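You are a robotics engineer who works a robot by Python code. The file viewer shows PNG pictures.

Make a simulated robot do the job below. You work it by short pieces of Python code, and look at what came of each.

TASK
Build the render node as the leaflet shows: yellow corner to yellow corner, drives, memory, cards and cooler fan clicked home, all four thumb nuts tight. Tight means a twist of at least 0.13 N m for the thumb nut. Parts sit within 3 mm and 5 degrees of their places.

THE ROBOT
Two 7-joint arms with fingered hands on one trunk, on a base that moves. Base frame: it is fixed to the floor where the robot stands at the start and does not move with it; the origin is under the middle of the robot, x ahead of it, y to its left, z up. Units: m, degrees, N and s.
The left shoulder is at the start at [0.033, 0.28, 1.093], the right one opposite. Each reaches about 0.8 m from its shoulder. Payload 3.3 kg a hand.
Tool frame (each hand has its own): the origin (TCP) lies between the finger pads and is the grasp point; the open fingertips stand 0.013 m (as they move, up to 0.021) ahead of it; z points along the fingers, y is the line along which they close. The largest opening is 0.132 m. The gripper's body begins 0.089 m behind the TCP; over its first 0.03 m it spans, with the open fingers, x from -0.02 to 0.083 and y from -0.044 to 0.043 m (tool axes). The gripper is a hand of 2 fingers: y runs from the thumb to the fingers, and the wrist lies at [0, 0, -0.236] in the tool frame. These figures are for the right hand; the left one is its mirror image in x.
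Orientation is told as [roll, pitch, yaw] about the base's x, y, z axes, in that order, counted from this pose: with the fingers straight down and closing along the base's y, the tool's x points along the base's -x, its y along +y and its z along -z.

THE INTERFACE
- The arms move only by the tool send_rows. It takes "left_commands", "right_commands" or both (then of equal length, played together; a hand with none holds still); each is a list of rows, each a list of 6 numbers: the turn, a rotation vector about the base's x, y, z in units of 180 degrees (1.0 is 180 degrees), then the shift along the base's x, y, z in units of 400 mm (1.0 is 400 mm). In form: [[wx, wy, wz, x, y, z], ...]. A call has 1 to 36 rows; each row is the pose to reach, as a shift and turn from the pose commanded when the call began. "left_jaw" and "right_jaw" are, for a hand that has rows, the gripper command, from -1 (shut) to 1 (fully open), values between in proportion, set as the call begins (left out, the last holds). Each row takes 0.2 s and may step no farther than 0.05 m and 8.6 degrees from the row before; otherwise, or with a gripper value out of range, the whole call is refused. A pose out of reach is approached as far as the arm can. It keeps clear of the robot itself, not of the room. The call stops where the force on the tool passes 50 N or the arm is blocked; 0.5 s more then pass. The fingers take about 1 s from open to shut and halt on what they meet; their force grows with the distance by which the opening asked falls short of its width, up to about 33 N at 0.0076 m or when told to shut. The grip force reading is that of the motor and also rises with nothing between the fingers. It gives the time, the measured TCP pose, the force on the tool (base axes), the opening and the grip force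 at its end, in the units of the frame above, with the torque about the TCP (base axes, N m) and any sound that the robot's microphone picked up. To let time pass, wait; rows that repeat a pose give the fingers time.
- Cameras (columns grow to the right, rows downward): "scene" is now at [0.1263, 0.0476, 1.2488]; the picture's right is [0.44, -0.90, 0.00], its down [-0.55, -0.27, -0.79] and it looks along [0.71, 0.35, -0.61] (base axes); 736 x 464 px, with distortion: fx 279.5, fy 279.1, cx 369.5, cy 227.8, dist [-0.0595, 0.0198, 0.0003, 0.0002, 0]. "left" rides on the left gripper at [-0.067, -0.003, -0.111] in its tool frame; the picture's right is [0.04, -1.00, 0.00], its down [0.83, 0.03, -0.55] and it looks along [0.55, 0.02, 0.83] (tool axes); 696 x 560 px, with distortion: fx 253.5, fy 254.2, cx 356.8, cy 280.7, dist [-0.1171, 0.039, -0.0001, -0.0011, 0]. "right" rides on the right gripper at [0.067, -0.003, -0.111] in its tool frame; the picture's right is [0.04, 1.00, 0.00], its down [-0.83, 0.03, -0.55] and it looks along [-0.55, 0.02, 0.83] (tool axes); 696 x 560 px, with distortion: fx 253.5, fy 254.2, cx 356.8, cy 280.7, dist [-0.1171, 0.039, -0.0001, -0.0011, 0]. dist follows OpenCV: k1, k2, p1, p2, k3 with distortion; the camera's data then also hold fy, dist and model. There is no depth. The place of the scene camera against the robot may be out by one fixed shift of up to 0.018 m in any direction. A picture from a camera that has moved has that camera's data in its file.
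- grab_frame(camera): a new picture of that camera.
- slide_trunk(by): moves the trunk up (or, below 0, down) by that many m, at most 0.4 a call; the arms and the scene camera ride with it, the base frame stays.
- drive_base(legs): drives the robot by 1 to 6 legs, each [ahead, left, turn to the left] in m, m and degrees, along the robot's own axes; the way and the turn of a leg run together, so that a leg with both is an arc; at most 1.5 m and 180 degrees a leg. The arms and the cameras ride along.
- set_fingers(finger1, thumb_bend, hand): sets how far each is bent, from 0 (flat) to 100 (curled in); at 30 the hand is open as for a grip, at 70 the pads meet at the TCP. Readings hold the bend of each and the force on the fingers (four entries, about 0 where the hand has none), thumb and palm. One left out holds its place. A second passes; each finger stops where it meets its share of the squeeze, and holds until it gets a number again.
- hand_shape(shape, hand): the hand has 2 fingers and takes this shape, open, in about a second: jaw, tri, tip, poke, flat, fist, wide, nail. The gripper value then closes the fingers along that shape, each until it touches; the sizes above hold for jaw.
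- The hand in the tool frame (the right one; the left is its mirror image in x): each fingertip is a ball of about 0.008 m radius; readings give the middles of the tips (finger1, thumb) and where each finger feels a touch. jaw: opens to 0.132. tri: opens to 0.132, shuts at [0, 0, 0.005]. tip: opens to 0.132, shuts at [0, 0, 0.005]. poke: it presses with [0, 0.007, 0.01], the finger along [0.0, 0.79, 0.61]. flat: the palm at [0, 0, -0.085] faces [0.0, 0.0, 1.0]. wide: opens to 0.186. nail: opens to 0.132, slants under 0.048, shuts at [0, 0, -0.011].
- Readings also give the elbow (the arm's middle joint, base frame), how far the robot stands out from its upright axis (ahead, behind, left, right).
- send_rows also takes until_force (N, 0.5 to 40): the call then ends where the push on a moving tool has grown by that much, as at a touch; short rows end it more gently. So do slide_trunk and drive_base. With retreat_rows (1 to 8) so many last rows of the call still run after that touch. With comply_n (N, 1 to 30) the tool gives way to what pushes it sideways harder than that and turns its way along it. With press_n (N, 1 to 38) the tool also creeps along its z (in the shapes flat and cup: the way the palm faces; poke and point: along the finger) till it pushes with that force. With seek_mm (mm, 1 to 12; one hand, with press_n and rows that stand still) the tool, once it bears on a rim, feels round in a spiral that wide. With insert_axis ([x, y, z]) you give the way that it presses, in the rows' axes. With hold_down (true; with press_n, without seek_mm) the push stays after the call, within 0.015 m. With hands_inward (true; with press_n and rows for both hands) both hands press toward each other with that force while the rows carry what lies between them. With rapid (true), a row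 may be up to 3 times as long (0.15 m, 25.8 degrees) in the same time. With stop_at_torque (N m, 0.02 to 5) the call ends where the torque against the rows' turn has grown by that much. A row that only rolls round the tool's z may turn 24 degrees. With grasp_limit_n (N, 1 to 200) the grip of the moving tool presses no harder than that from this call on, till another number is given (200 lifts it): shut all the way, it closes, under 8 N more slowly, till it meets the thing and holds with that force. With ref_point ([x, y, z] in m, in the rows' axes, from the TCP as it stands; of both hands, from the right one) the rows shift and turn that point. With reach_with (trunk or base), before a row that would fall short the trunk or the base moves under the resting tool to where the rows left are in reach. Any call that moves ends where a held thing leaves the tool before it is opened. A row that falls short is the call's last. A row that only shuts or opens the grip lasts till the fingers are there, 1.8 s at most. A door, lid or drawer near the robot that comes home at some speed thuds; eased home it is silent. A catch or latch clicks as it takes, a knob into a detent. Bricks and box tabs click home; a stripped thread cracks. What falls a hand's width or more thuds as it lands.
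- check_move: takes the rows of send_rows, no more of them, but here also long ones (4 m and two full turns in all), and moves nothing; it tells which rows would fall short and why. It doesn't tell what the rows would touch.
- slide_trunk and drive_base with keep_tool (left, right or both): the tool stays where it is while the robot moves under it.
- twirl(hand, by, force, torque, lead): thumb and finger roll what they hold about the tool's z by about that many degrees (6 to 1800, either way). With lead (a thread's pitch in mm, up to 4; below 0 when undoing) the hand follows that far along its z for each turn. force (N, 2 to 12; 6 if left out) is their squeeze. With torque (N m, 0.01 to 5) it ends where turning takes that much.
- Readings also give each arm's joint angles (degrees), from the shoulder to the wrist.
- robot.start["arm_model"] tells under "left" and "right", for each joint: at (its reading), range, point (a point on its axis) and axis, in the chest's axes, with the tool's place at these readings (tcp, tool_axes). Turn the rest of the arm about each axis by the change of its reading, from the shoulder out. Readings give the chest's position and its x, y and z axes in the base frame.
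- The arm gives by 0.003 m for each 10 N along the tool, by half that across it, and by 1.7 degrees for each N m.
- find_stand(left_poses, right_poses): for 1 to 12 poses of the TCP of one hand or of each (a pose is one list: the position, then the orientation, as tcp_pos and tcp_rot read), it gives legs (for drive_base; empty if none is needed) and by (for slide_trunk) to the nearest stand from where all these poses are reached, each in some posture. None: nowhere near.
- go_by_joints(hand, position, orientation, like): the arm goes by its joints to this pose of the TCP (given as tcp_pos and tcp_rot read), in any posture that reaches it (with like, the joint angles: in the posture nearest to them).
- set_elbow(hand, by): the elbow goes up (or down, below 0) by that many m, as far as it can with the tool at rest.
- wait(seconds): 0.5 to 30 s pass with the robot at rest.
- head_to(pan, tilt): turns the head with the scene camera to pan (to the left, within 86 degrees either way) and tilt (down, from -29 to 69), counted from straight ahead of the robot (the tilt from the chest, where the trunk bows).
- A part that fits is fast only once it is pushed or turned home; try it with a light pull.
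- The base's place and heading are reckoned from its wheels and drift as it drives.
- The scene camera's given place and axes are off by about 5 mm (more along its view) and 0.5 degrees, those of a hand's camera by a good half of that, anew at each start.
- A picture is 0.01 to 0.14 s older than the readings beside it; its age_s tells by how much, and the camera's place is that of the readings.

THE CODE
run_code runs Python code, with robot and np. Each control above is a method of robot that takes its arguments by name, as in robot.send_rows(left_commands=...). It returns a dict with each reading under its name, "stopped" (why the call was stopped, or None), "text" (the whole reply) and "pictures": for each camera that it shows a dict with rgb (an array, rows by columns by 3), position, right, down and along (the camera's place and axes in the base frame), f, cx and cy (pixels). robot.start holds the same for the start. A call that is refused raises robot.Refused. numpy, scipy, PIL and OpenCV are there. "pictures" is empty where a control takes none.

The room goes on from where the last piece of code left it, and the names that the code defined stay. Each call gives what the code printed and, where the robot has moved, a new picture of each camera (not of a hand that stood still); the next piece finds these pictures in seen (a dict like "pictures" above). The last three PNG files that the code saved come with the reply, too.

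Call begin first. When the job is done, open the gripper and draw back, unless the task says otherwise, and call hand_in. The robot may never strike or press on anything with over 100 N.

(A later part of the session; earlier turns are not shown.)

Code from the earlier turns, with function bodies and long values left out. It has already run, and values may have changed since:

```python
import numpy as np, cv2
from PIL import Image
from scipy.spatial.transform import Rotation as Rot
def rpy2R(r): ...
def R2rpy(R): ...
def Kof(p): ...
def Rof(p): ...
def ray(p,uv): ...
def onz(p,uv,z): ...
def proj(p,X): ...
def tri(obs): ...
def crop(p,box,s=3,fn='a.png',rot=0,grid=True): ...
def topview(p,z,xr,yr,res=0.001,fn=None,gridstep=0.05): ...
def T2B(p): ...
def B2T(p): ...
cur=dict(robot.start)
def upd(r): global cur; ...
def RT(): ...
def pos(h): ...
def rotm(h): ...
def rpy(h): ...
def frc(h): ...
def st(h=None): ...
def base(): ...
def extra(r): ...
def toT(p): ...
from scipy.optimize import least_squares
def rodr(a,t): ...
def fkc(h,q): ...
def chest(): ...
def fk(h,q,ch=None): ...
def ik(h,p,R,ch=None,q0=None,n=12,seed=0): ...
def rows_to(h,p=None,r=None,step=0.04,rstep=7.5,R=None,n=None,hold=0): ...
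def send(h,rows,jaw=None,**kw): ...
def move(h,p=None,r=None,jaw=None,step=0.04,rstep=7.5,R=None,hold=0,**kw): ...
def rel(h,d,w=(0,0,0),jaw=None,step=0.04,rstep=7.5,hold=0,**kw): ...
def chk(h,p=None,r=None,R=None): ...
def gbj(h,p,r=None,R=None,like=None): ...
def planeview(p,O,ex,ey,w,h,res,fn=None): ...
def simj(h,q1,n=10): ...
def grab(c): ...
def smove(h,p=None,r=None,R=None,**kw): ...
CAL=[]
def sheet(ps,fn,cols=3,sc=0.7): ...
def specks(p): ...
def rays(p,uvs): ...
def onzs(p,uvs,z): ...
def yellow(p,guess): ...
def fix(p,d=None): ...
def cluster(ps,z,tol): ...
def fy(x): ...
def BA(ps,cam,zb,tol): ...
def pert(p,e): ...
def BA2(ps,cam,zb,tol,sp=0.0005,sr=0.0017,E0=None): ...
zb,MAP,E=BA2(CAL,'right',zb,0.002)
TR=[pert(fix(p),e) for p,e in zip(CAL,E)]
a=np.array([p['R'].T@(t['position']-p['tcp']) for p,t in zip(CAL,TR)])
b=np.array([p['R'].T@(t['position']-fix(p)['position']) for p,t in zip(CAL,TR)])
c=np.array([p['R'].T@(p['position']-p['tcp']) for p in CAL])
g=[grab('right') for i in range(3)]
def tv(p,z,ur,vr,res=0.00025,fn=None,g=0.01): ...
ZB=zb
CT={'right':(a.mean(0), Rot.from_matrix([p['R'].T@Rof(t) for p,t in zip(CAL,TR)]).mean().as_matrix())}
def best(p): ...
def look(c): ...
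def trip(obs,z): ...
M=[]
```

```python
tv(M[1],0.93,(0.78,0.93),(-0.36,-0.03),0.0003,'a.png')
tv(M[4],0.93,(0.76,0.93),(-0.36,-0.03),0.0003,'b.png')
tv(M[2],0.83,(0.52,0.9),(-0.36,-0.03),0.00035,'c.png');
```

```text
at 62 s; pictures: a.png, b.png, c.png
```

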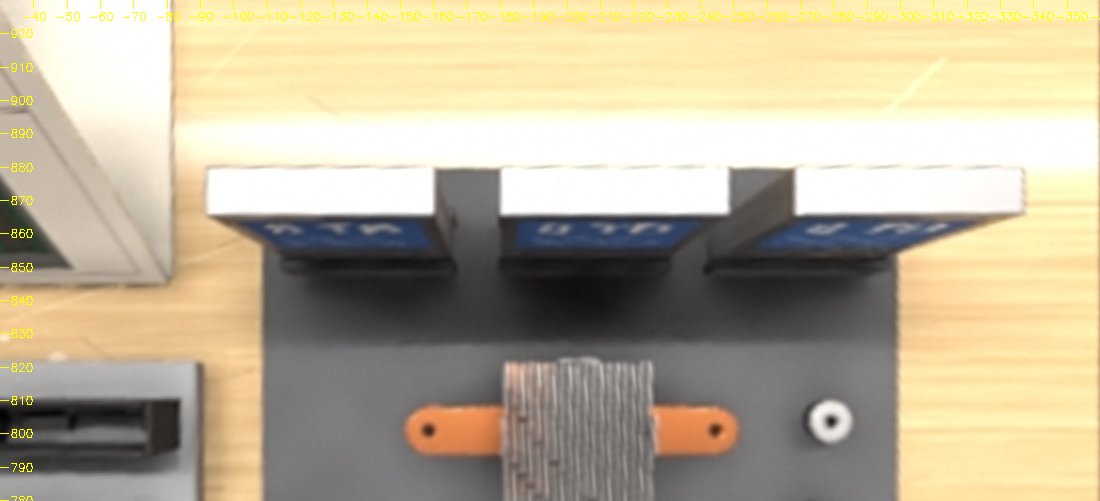

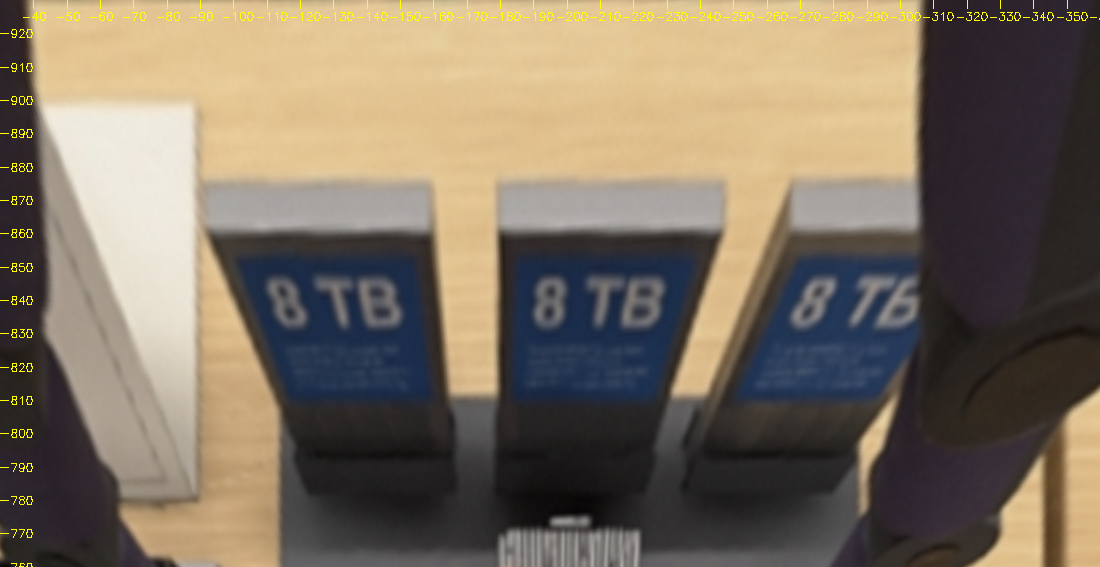

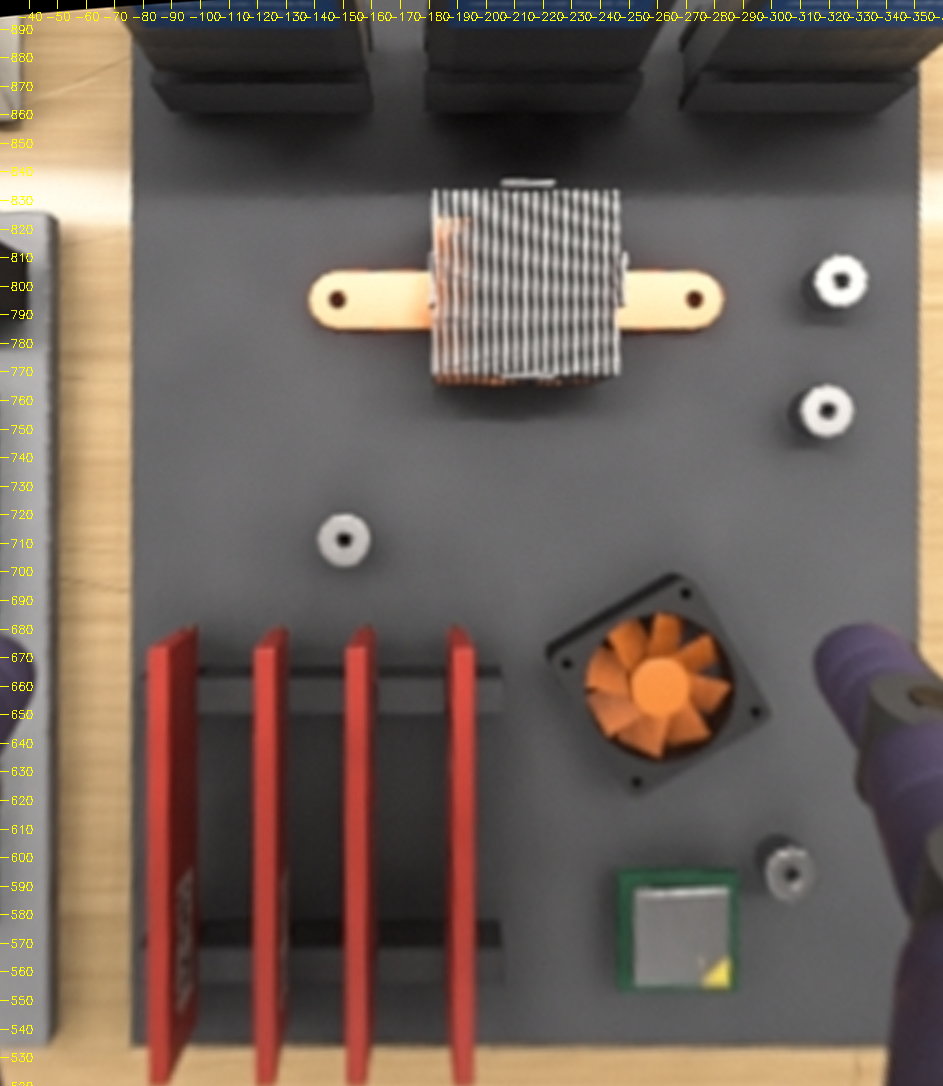

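```python
def px(ur1,vr1,res,c,r): return ((ur1-r*res)*1000,(vr1-c*res)*1000)
for n,a_,b_ in [('d1 FL',(207,214),(207,232)),('d1 FR',(435,214),(433,232)),('d1 BL',(207,168),(203,182)),('d2 FL',(502,214),(499,232)),('d2 FR',(728,214),(722,232)),('d3 FL',(795,214),(791,232))]:
    print(n,trip([(M[1],px(.93,-.03,.0003,*a_)),(M[4],px(.93,-.03,.0003,*b_))],0.93))
def tvs(ps,z,ur,vr,res,fn,g=0.01,vert=True,gain=1.0,gamma=1.0):
    ims=[]
    for p in ps:
        q=dict(p)
        if gain!=1 or gamma!=1: q['rgb']=np.clip(255*(p['rgb']/255.*gain)**gamma,0,255).astype('u1')
        ims.append(tv(q,z,ur,vr,res,None,g))
    Image.fromarray((np.vstack if vert else np.hstack)(ims)).save(fn)
tvs([TR[0],TR[1],TR[2],TR[7],TR[9]],0.868,(0.775,0.825),(-0.06,0.21),0.0002,'a.png',gamma=0.55)
```

```text
d1 FL (array([ 0.867 , -0.0896,  0.9245]), [0.3, 0.3])
d1 FR (array([ 0.867 , -0.1597,  0.9245]), [0.4, 0.4])
d1 BL (array([ 0.8808, -0.0895,  0.9256]), [0.8, 0.8])
d2 FL (array([ 0.867 , -0.1802,  0.9246]), [0.4, 0.4])
d2 FR (array([ 0.867 , -0.2494,  0.9247]), [0.6, 0.6])
d3 FL (array([ 0.867 , -0.2703,  0.9246]), [0.3, 0.3])
at 62 s; pictures: a.png
```

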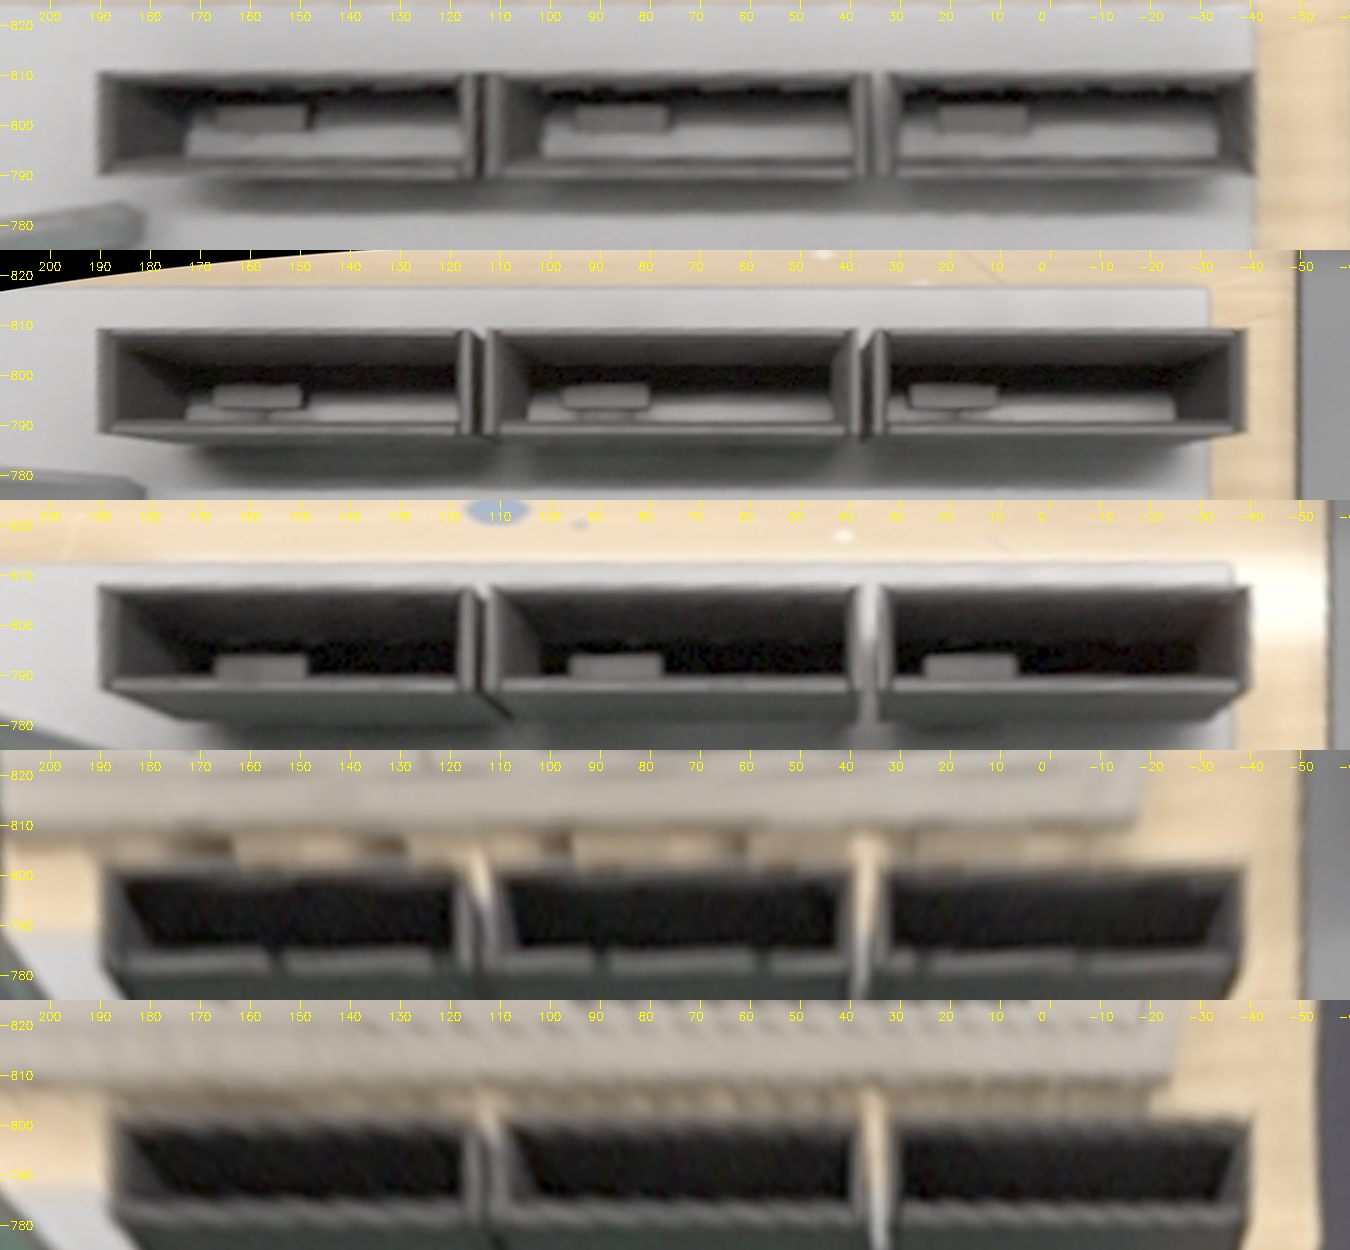

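```python
tvs([TR[0],TR[1],TR[2],TR[7],M[0]],0.861,(0.775,0.825),(-0.06,0.21),0.0002,'a.png',gamma=0.55)
for P,r in [((0.874,-0.125,0.905),(0,0,90)),((0.874,-0.215,0.905),(0,0,90)),((0.874,-0.305,0.905),(0,0,90)),((0.874,-0.305,0.96),(0,0,90)),((0.80,0.155,0.90),(0,0,90)),((0.80,0.155,0.96),(0,0,90))]:
    print(P,ik('right',np.array(P),rpy2R(r),q0=np.array([115,20,-120,70,-65,20,0.]))[0])
```

```text
(0.874, -0.125, 0.905) (np.float64(0.0), np.float64(17.3), array([  98.,   12., -127.,   49.,  -67.,   28.,  -50.]))
(0.874, -0.215, 0.905) (np.float64(0.0), np.float64(16.6), array([  97.,   20., -129.,   43.,  -67.,   30.,  -63.]))
(0.874, -0.305, 0.905) (np.float64(0.003), np.float64(0.0), array([  93.,   20., -147.,   25.,  -60.,   50.,  -72.]))
(0.874, -0.305, 0.96) (np.float64(0.015), np.float64(0.0), array([ 100.,   20., -147.,   27.,  -68.,   51.,  -77.]))
(0.8, 0.155, 0.9) (np.float64(0.062), np.float64(0.0), array([  98.,  -23., -128.,   47.,  -61.,   31.,  -14.]))
(0.8, 0.155, 0.96) (np.float64(0.039), np.float64(0.0), array([ 109.,  -23., -130.,   52.,  -59.,   41.,   -9.]))
at 62 s; pictures: a.png
```

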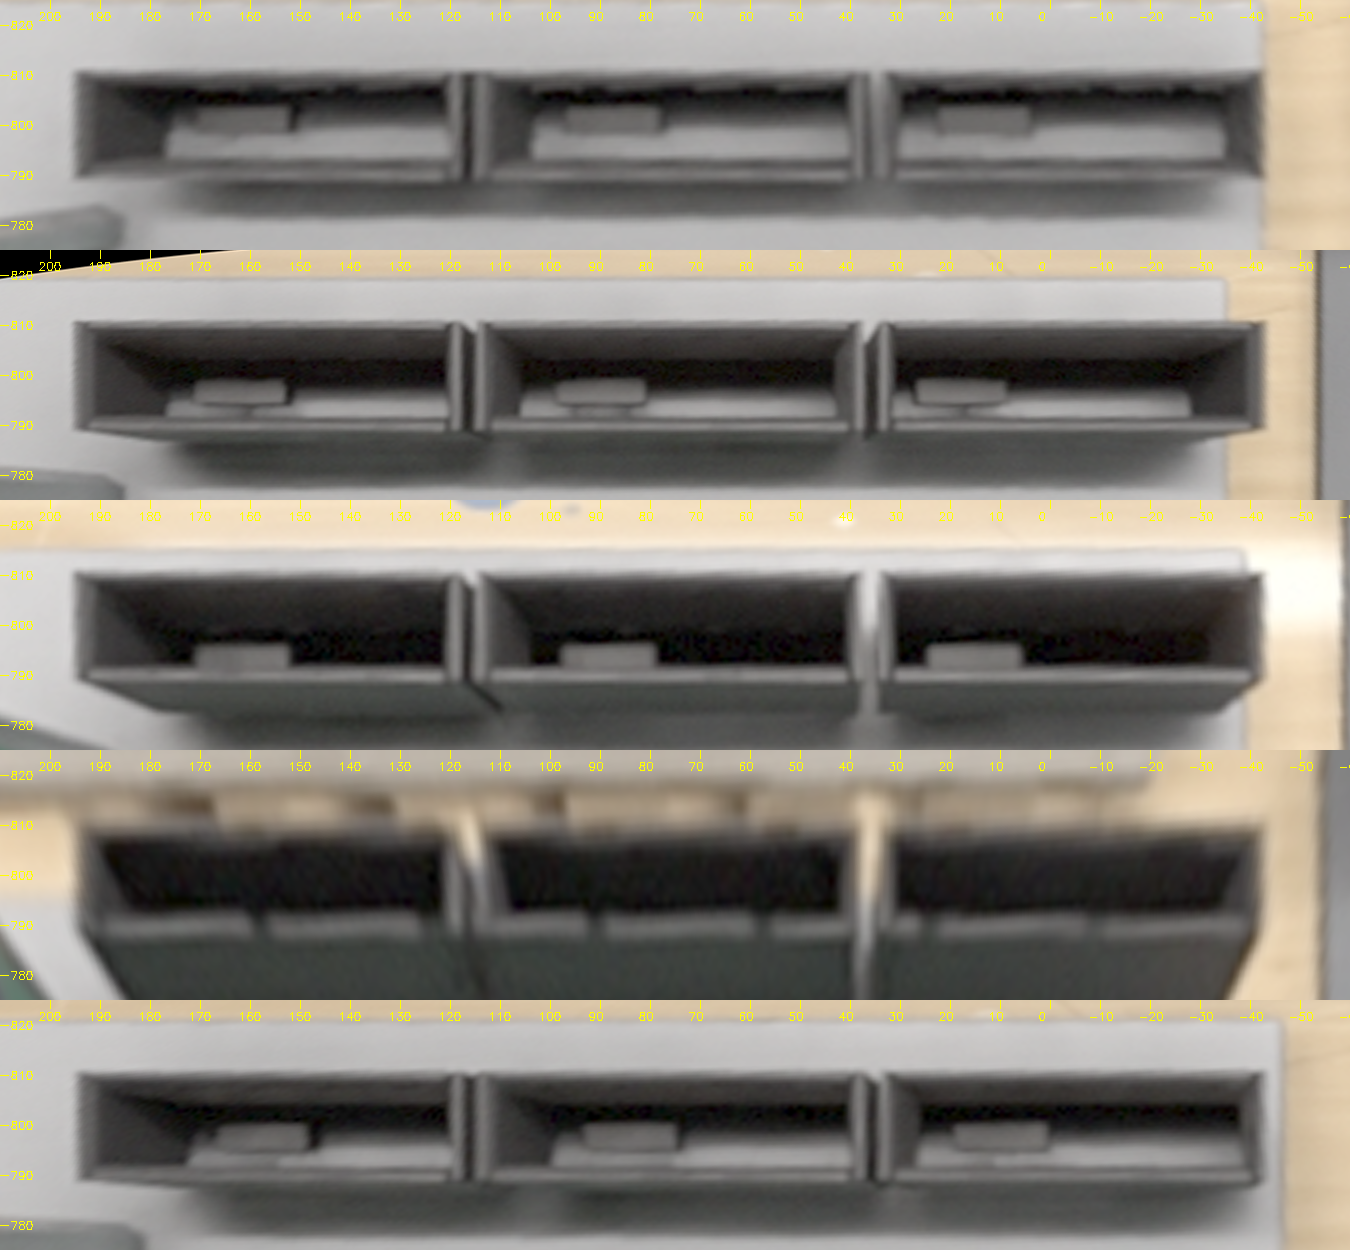

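```python
def Rt(yaw,tu=0,tv_=0): return Rot.from_euler('x',tu,degrees=True).as_matrix()@Rot.from_euler('y',tv_,degrees=True).as_matrix()@rpy2R([0,0,yaw])
def J(gap): return float(np.clip(gap/0.066-1,-1,1))
def jaw(h,gap,n=1,**kw): return send(h,[[0]*6]*n,jaw=J(gap),**kw)
for P,t in [((0.874,-0.125,0.905),12),((0.874,-0.125,0.97),12),((0.80,0.156,0.91),12),((0.80,0.156,0.97),12),((0.80,0.0765,0.91),0),((0.80,0.0765,0.97),0),((0.874,-0.305,0.905),-10),((0.874,-0.305,0.97),-10),((0.80,-0.004,0.91),-10),((0.80,-0.004,0.97),-10)]:
    print(P,t,ik('right',np.array(P),Rt(90,t),q0=np.array([115,20,-120,70,-65,20,0.]))[0])
smove('right',(0.80,-0.15,1.01),R=Rt(90,12),jaw=J(0.045))
smove('right',(0.874,-0.1247,0.975),R=Rt(90,12),hold=1); st('right')
print(cur['right_fingertips'],cur['right_bend'])
```

```text
(0.874, -0.125, 0.905) 12 (np.float64(0.0), np.float64(21.3), array([  96.,   20., -121.,   49.,  -63.,   32.,  -55.]))
(0.874, -0.125, 0.97) 12 (np.float64(0.0), np.float64(19.9), array([ 106.,   21., -126.,   55.,  -64.,   39.,  -51.]))
(0.8, 0.156, 0.91) 12 (np.float64(0.0), np.float64(13.9), array([  96.,   -9., -113.,   59.,  -60.,   21.,  -17.]))
(0.8, 0.156, 0.97) 12 (np.float64(0.0), np.float64(14.7), array([ 106.,   -8., -115.,   64.,  -59.,   28.,  -11.]))
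(0.8, 0.0765, 0.91) 0 (np.float64(0.0), np.float64(15.9), array([ 101.,   -7., -121.,   65.,  -65.,   23.,  -16.]))
(0.8, 0.0765, 0.97) 0 (np.float64(0.0), np.float64(16.2), array([ 111.,   -7., -123.,   69.,  -64.,   31.,  -12.]))
(0.874, -0.305, 0.905) -10 (np.float64(0.0), np.float64(6.7), array([  95.,   19., -140.,   32.,  -67.,   33.,  -70.]))
(0.874, -0.305, 0.97) -10 (np.float64(0.0), np.float64(2.7), array([ 104.,   19., -144.,   37.,  -71.,   37.,  -71.]))
(0.8, -0.004, 0.91) -10 (np.float64(0.0), np.float64(16.3), array([ 104.,   -4., -127.,   71.,  -68.,   22.,  -17.]))
(0.8, -0.004, 0.97) -10 (np.float64(0.0), np.float64(16.9), array([ 114.,   -4., -129.,   75.,  -67.,   30.,  -15.]))
  > right joints allow a turn about the tool's z of: [220.0, -140.0]
  > right joints allow a turn about the tool's z of: [240.0, -140.0]
right p [ 0.8736 -0.1238  0.9753] rpy [  0.1 -11.8  89.5] F [-0.7  0.2 -1.2] M [-0.06 -0.    0.  ] gap 0.0467 g 0.1 q [108, 22, -128, 59, -62, 38, -48] stop: None
[[0.0003, 0.0312, 0.005], [0.0002, -0.0313, 0.0042]] [56.0, 56.0]
at 67 s; pictures: scene, right
```

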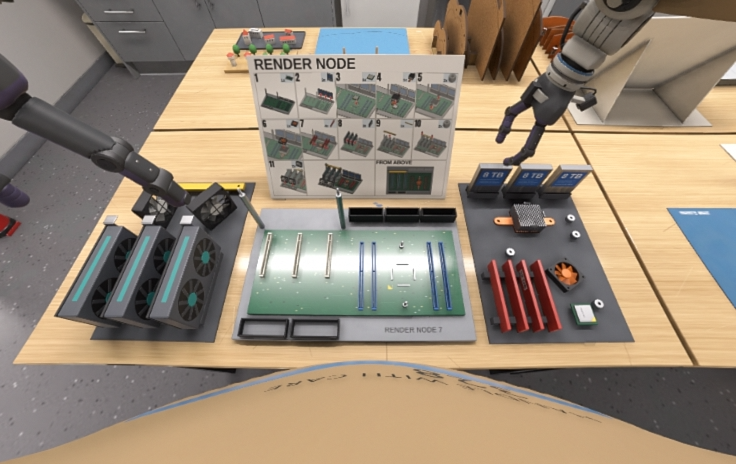

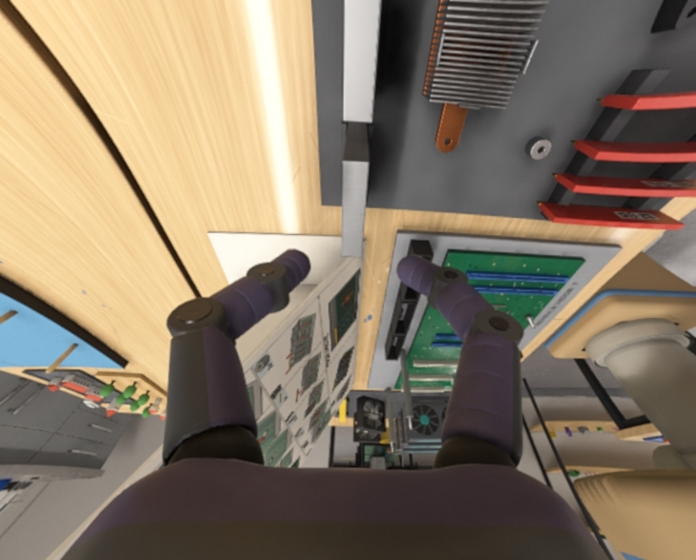

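```python
_extra=extra
def extra(r):
    for l in r['text'].split('\n'):
        k=l.split(':')[0]
        if k not in robot.start and 'joints allow a turn' not in l: print('  >',l)
def ff(h): print('fingers',cur[h+'_finger forces'],cur[h+'_fingertips'],cur[h+'_bend'])
rel('right',(0.0003,-0.0005,-0.066),step=0.02,hold=1); st('right')
jaw('right',0.0); st('right'); ff('right')
```

```text
right p [ 0.8749 -0.1247  0.9076] rpy [  0.  -11.7  89.8] F [-0.   0.5  0.5] M [0.03 0.   0.03] gap 0.0467 g 0.0 q [99, 21, -128, 56, -56, 34, -48] stop: None
  > left_mean force: [0.11, 0.15, -0.1]
  > right_mean force: [-0.02, 0.11, 0.37]
  > right_touch: [[-0.0001, 0.0084, 0.0049], [0.0001, -0.0058, 0.0034]]
right p [ 0.8745 -0.1249  0.9073] rpy [  0.1 -11.7  89.8] F [-1.2  0.1  0.1] M [-0.02 -0.    0.02] gap 0.0109 g 33.3 q [99, 21, -128, 56, -56, 34, -48] stop: None
fingers [29.8, 0.0, 0.1, 0.1, 29.5, 0.1] [[0.0003, 0.0128, 0.0045], [-0.0002, -0.0113, 0.0039]] [67.0, 67.0]
at 71 s; pictures: scene, right
```

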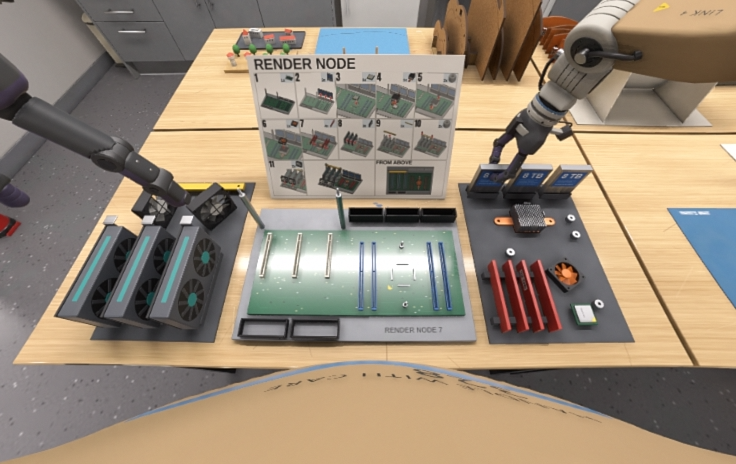

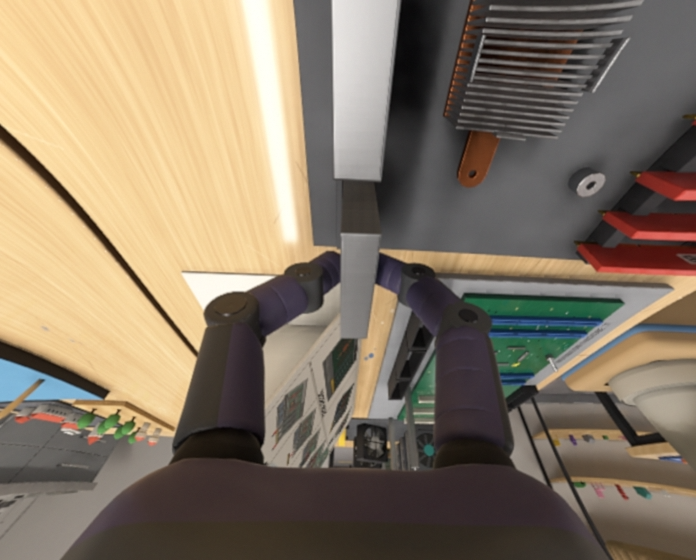

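```python
def mf(h): return B2T(cur.get(h+'_mean force',cur[h+'_contact_force']))
def extra(r):
    for l in r['text'].split('\n'):
        k=l.split(':')[0]
        if k not in robot.start and 'joints allow a turn' not in l and 'mean force' not in l and '_touch' not in l: print('  >',l)
G0=look('right')
rel('right',(0,0,0.03),step=0.01,hold=2); st('right'); print(mf('right'))
rel('right',(0,0,0.03),step=0.015,hold=2); st('right'); print(mf('right'))
G1=look('right')
rel('right',(-0.074,0.03,0),step=0.025)
print(chk('right',(0.80,0.156,0.967)))
rel('right',(0,0.25,0),step=0.03,hold=2); st('right')
G2=look('right')
crop(G0,(300,150,420,360),4,'a.png');crop(G2,(260,130,460,400),4,'b.png')
```

```text
right p [ 0.8732 -0.1244  0.9368] rpy [  0.  -11.7  89.8] F [ 0.  0. -1.] M [ 0.    0.   -0.02] gap 0.0109 g 32.9 q [103, 22, -127, 58, -59, 36, -48] stop: None
[-0.383   0.0509 -1.82  ]
right p [ 0.8747 -0.1246  0.9683] rpy [  0.  -11.7  89.8] F [ 0.2 -0.6 -2.1] M [0.01 0.01 0.01] gap 0.011 g 33.1 q [107, 22, -127, 59, -62, 38, -48] stop: None
[-0.3385 -0.3947 -1.28  ]
every row is in reach
right fingertips at the last pose, as now bent (base frame): [[0.699, 0.391, 0.962], [0.722, 0.398, 0.963]]
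right p [0.7995 0.1549 0.9669] rpy [ -0.1 -11.7  89.7] F [ 0.   0.1 -2.1] M [ 0.03 -0.01  0.01] gap 0.0109 g 33.3 q [104, -7, -110, 65, -64, 24, -13] stop: None
at 78 s; pictures: scene, right, a.png, b.png
```

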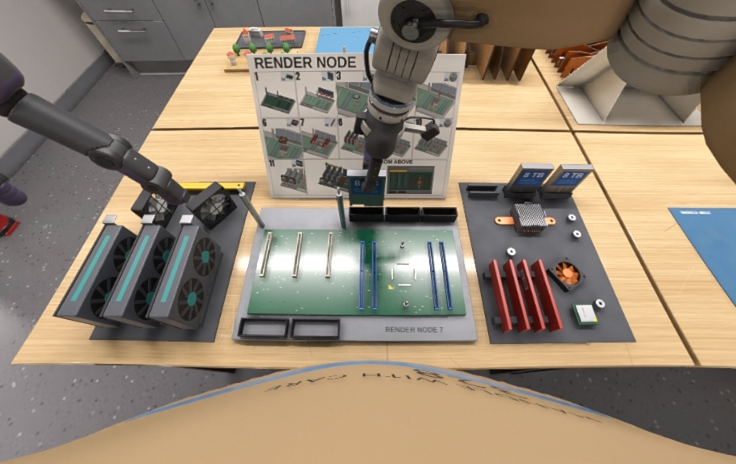

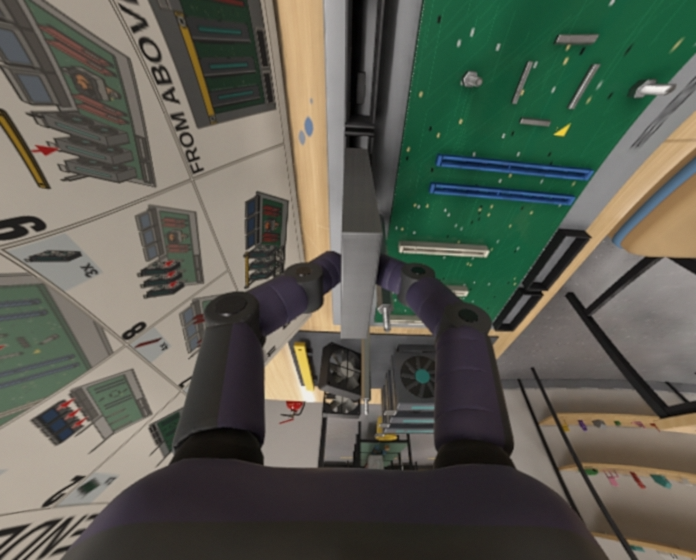

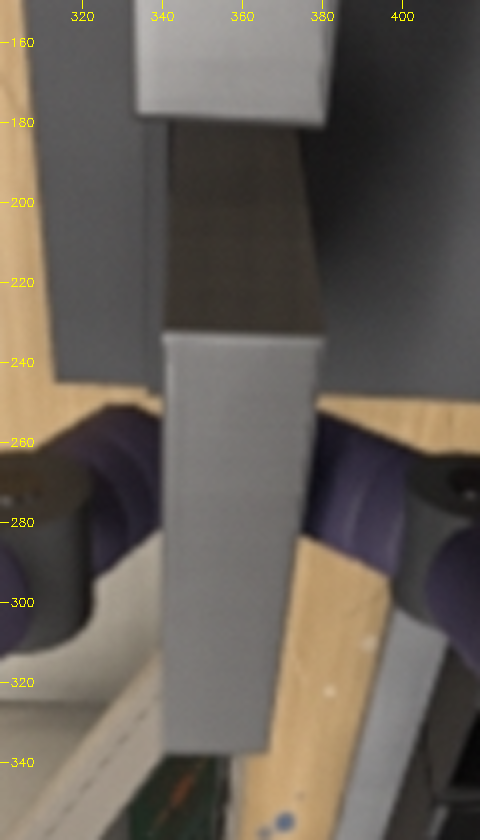

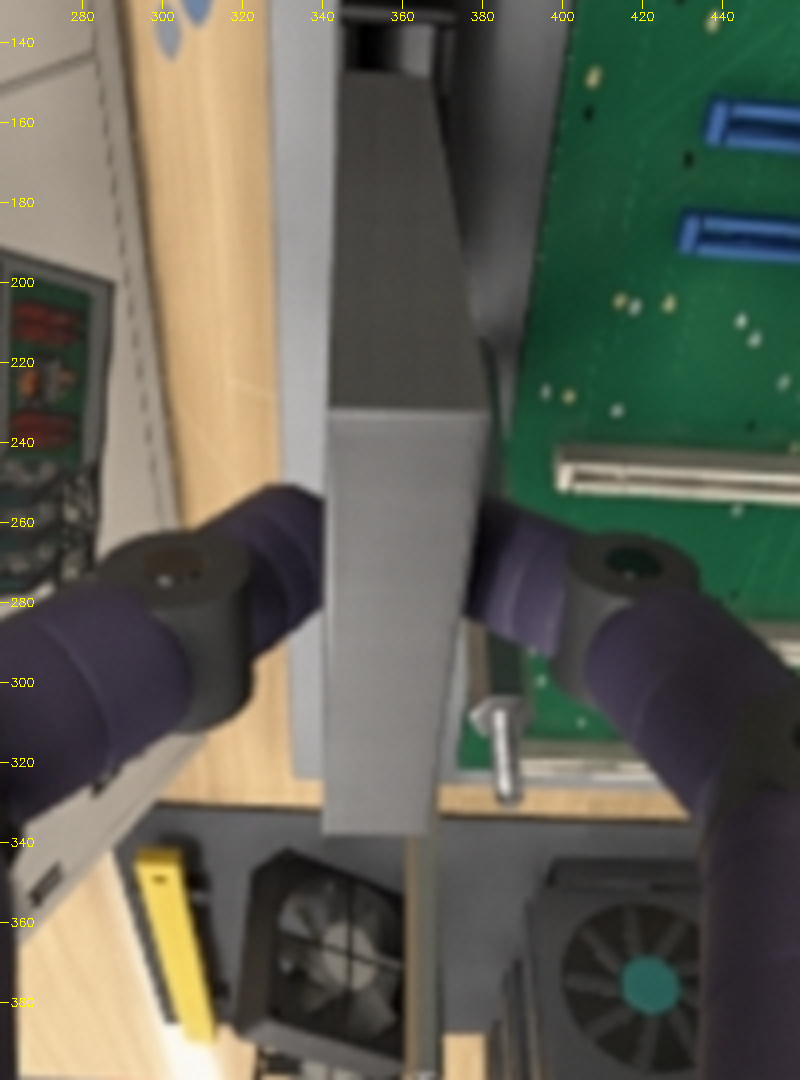

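```python
def loc(p,tol=0.003,sp=0.0006,sr=0.0015,verb=True):
    uv=specks(p); e=np.zeros(6); X=np.c_[MAP,np.full(len(MAP),ZB)]
    if len(uv)<4: print('loc: few specks'); return p
    for t in [tol,0.0015,0.001]:
        W=onzs(pert(p,e),uv,ZB)[:,:2]; D=np.linalg.norm(W[:,None]-MAP[None],axis=2); j=D.argmin(1); ok=D.min(1)<t
        if ok.sum()<4: print('loc: few matches',ok.sum()); return p
        f=lambda e: np.r_[(proj(pert(p,e),X[j[ok]])-uv[ok]).ravel(),e[:3]/sp*0.15,e[3:]/sr*0.15]
        o=least_squares(f,e,x_scale=0.001,loss='soft_l1',f_scale=0.3); e=o.x
    if verb: print('loc n=%d rms=%.2f'%(ok.sum(),np.sqrt((o.fun[:-6]**2).mean())),(e[:3]*1000).round(2),np.degrees(e[3:]).round(2))
    q=pert(p,e)
    if p['cam'] in CT:
        t,Rc=CT[p['cam']]; q['Rv']=Rof(q)@Rc.T; q['tcpv']=q['position']-q['Rv']@t
    return q
def fitpose(obs,c0,R0_=np.eye(3),sp=(0.003,0.003,0.003),sr=(3,3,3),spx=0.5):
    def f(x):
        R=Rot.from_rotvec(x[3:]).as_matrix()@R0_
        return np.concatenate([(proj(p,np.array(c0)+x[:3]+R@np.array(m))-uv)/spx for p,m,uv in obs]+[x[:3]/np.array(sp),x[3:]/np.radians(sr)])
    o=least_squares(f,np.zeros(6),x_scale=0.001); R=Rot.from_rotvec(o.x[3:]).as_matrix()@R0_
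    print('fit c',np.array(c0)+o.x[:3],'rot',np.degrees(o.x[3:]).round(2),'res px',(o.fun[:-6]*spx).round(1))
    return np.array(c0)+o.x[:3],R
g=loc(G2); print(g['tcpv'],R2rpy(g['Rv']))
a_,b_,h_=0.0074,0.035,0.1
c,R=fitpose([(g,(a_,-b_,0),(341.5,231.5)),(g,(-a_,-b_,0),(381.5,232)),(g,(a_,b_,0),(340,337.5)),(g,(-a_,b_,0),(367,337.5)),(g,(a_,-b_,-h_),(343.5,147.3)),(g,(-a_,-b_,-h_),(366.5,148.5))],(0.8,0.155,0.9845))
print('foot',c+R@[0,0,-h_])
```

```text
loc n=35 rms=0.42 [0.85 1.94 0.59] [ 0.12  0.07 -0.01]
[0.8003 0.1571 0.9681] [ -0.0003 -11.8462  89.6129]
fit c [0.7978 0.1551 0.9871] rot [ 0.93 -2.52 -0.37] res px [-0.1 -0.3  0.1  0.3  0.4 -0.  -0.3  0.   0.4  0.1 -0.4 -0.1]
foot [0.8022 0.1568 0.8872]
at 78 s; pictures: none, as the robot has not moved
```

```python
def held(g,c,R):  # object pose in the camera frame
    Rc=Rof(g); return (Rc.T@(c-g['position']),Rc.T@R)
def objpose(g,H):
    Rc=Rof(g); return g['position']+Rc@H[0], Rc@H[1]
def servo(h,g,H,target,Rtar=np.eye(3),**kw):
    c,R=objpose(g,H); w=Rot.from_matrix(Rtar@R.T); tcp=g.get('tcpv',g['tcp'])
    d=np.array(target)+w.apply(tcp-c)-tcp
    print('obj at',c,'rot err',np.degrees(w.as_rotvec()).round(2),'move',(d*1000).round(1))
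    kw.setdefault('step',0.01); kw.setdefault('hold',1)
    return rel(h,d,np.degrees(w.as_rotvec()),**kw)
def where(h,H):
    g=loc(look(h)); c,R=objpose(g,H); print('obj',c,np.degrees(Rot.from_matrix(R).as_rotvec()).round(2)); return g
H=held(g,c+R@[0,0,-h_],R)
servo('right',g,H,(0.7999,0.156,0.868)); g=where('right',H); st('right')
crop(g,(300,100,420,260),7,'a.png')
```

```text
obj at [0.8022 0.1568 0.8872] rot err [-0.93  2.52  0.37] move [  1.2   0.6 -19.2]
loc n=37 rms=0.35 [0.17 1.74 0.53] [ 0.08  0.12 -0.07]
obj [0.8006 0.1567 0.8679] [0.14 0.1  0.12]
right p [0.8012 0.1569 0.9488] rpy [  2.6 -10.9  89.7] F [ 0.2 -0.4 -1.1] M [-0.01  0.03  0.01] gap 0.0109 g 33.6 q [102, -11, -114, 56, -63, 29, -17] stop: None
at 79 s; pictures: scene, right, a.png
```

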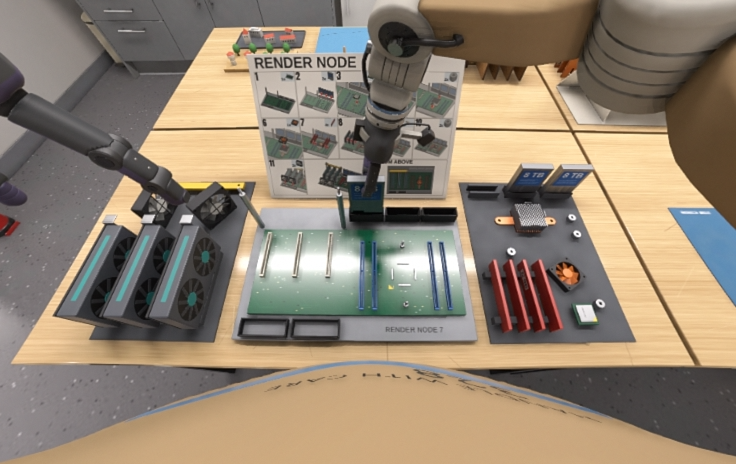

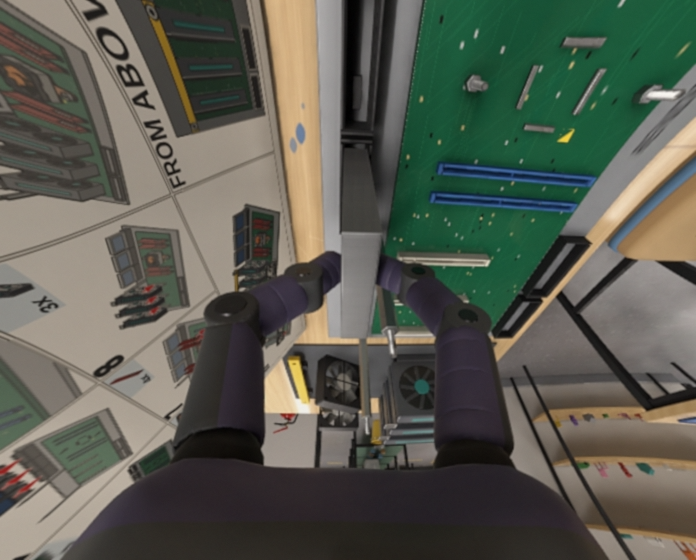

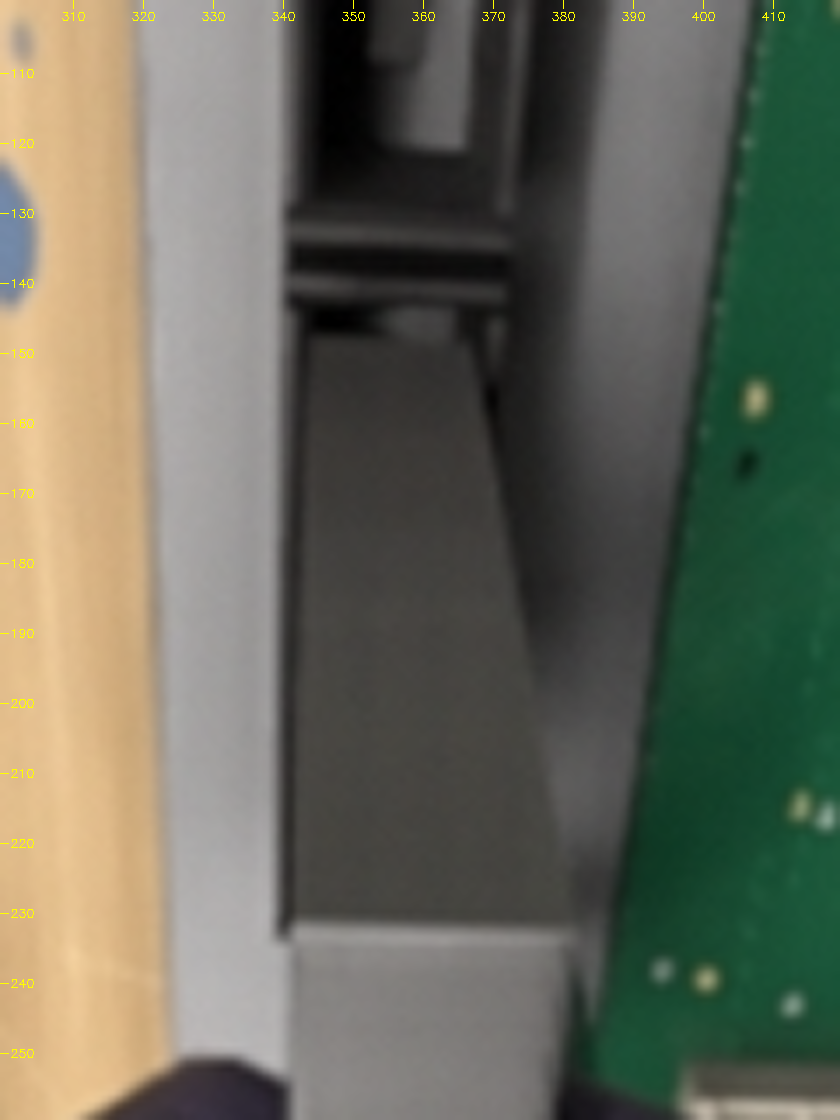

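```python
rel('right',(-0.0007,-0.0007,-0.002))
rel('right',(0,0,-0.04),step=0.004,until_force=6); st('right'); g=where('right',H)
```

```text
STOPPED stopped in row 10 (right hand): the force on the tool changed by as much as was asked; the commanded pose now lies on the row's line, as far along as the tool got
  > heard: snap
  > stopped in row 10 (right hand): the force on the tool changed by as much as was asked; the commanded pose now lies on the row's line, as far along as the tool got
right p [0.8016 0.1561 0.9145] rpy [  2.4 -10.9  89.7] F [1.9 1.8 0.5] M [ 0.04 -0.01  0.01] gap 0.0119 g 32.9 q [98, -11, -115, 56, -61, 26, -17] stop: stopped in row 10 (right hand): the force on the tool changed by as much as was asked; the commanded pose now lies on the row's line, as far along as the tool got
loc n=27 rms=0.10 [ 1.06  1.53 -0.78] [ 0.13  0.07 -0.08]
obj [0.7999 0.1567 0.8335] [ 0.23 -0.09  0.07]
at 82 s; pictures: scene, right
```

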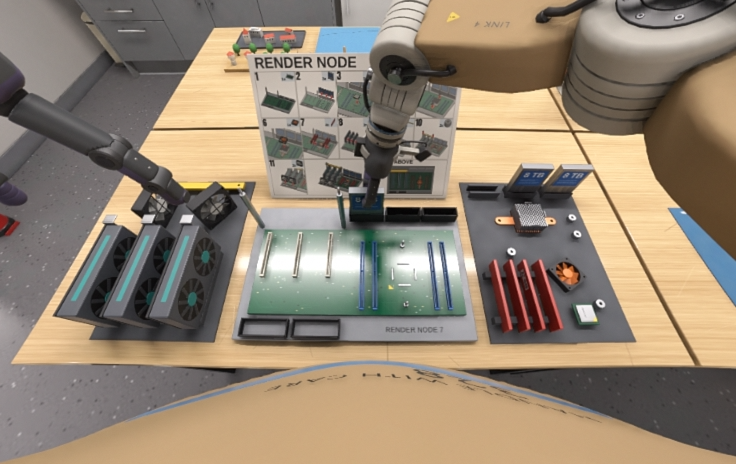

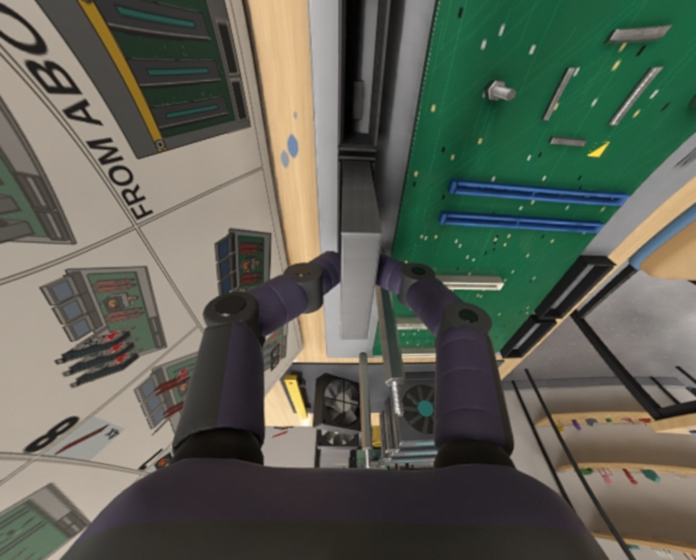

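```python
def press(h,dist,F,step=0.001,dirn=(0,0,-1),**kw):
    r=rel(h,np.array(dirn)*dist,step=step,until_force=F,**kw); return r
def send(h,rows,jaw=None,**kw):
    a={h+'_commands':[[float(x) for x in r] for r in rows]}
    if jaw is not None: a[h+'_jaw']=float(jaw)
    r=upd(robot.send_rows(**a,**kw))
    if r['stopped']: print('STOPPED',r['stopped'][:110])
    extra(r); return r
def extra(r):
    for l in r['text'].split('\n'):
        k=l.split(':')[0]
        if k not in robot.start and 'joints allow a turn' not in l and 'mean force' not in l and '_touch' not in l and not l.startswith('stopped in'): print('  >',l)
def st(h=None):
    for k in ([h] if h else ['left','right']):
        print(k,'p',pos(k),'rpy',rpy(k).round(1),'F',frc(k).round(1),'M',B2T(cur[k+'_moment']).round(2),'gap',cur[k+'_finger_gap'],'g',cur[k+'_grasp_force'],'q',np.round(cur[k+'_joint angles']).astype(int).tolist())
press('right',0.008,12); st('right'); g=where('right',H)
rel('right',(0,0,0.003),step=0.001,hold=2); st('right'); print(mf('right'))
rel('right',(0,0,0.0015),step=0.001,hold=2); st('right'); print(mf('right')); g=where('right',H)
```

```text
STOPPED stopped in row 7 (right hand): the force on the tool changed by as much as was asked; the commanded pose now l
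right p [0.8018 0.1562 0.9143] rpy [  2.5 -11.   89.7] F [-1.6  1.9  1.1] M [ 0.    0.01 -0.04] gap 0.012 g 33.1 q [98, -11, -116, 55, -61, 27, -18]
loc n=26 rms=0.11 [ 1.07  1.55 -0.74] [ 0.09  0.07 -0.09]
obj [0.8    0.1567 0.8334] [ 0.21 -0.01  0.09]
right p [0.8016 0.1561 0.9147] rpy [  2.5 -10.9  89.7] F [-0.1  3.3 -5.8] M [ 0.03 -0.05  0.01] gap 0.012 g 33.3 q [98, -11, -116, 55, -61, 26, -18]
[-0.3421  2.9922 -5.63  ]
right p [0.8016 0.1561 0.9149] rpy [  2.6 -10.8  89.8] F [ 0.2  3.5 -7.8] M [ 0.   -0.05 -0.01] gap 0.0119 g 33.3 q [98, -11, -115, 55, -61, 26, -18]
[-0.3117  3.1505 -8.48  ]
loc n=26 rms=0.09 [-0.16  1.99 -0.53] [ 0.17  0.09 -0.1 ]
obj [0.7997 0.1566 0.8338] [0.12 0.07 0.12]
at 86 s; pictures: scene
```

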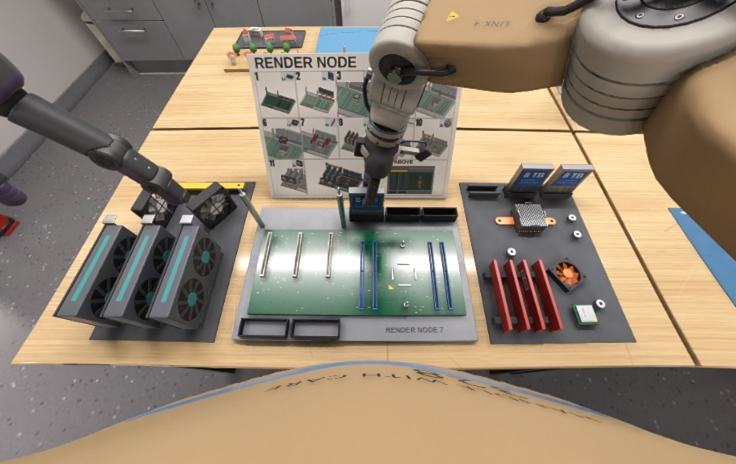

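```python
rel('right',(0,0,-0.004),step=0.002); jaw('right',0.04)
rel('right',(0,0,0.06),step=0.02)
smove('right',(0.80,-0.1,0.99),R=Rt(90,0))
smove('right',(0.874,-0.2148,0.975),R=Rt(90,0),hold=1); st('right'); g=look('right')
def marks(p,pts,box,s,fn):
    q=dict(p); x0,y0,x1,y1=box
    crop(p,box,s,fn); im=np.array(Image.open(fn))
    for uv in np.atleast_2d(proj(p,pts)):
        cv2.circle(im,(int((uv[0]-x0+.5)*s),int((uv[1]-y0+.5)*s)),3,(255,0,255),1)
    Image.fromarray(im).save(fn)
def boxpts(c,a,b): return [np.array(c)+[i*a,j*b,0] for i in (-1,1) for j in (-1,1)]
marks(g,boxpts((0.874,-0.2148,0.9245),0.0074,0.035),(280,130,440,320),5,'a.png')
```

```text
right p [ 0.8746 -0.2129  0.9765] rpy [-0.3  0.2 90. ] F [ 0.2 -0.4 -0.3] M [-0.03 -0.01  0.  ] gap 0.0414 g 0.1 q [109, 21, -134, 52, -70, 36, -59]
at 93 s; pictures: scene, right, a.png
```

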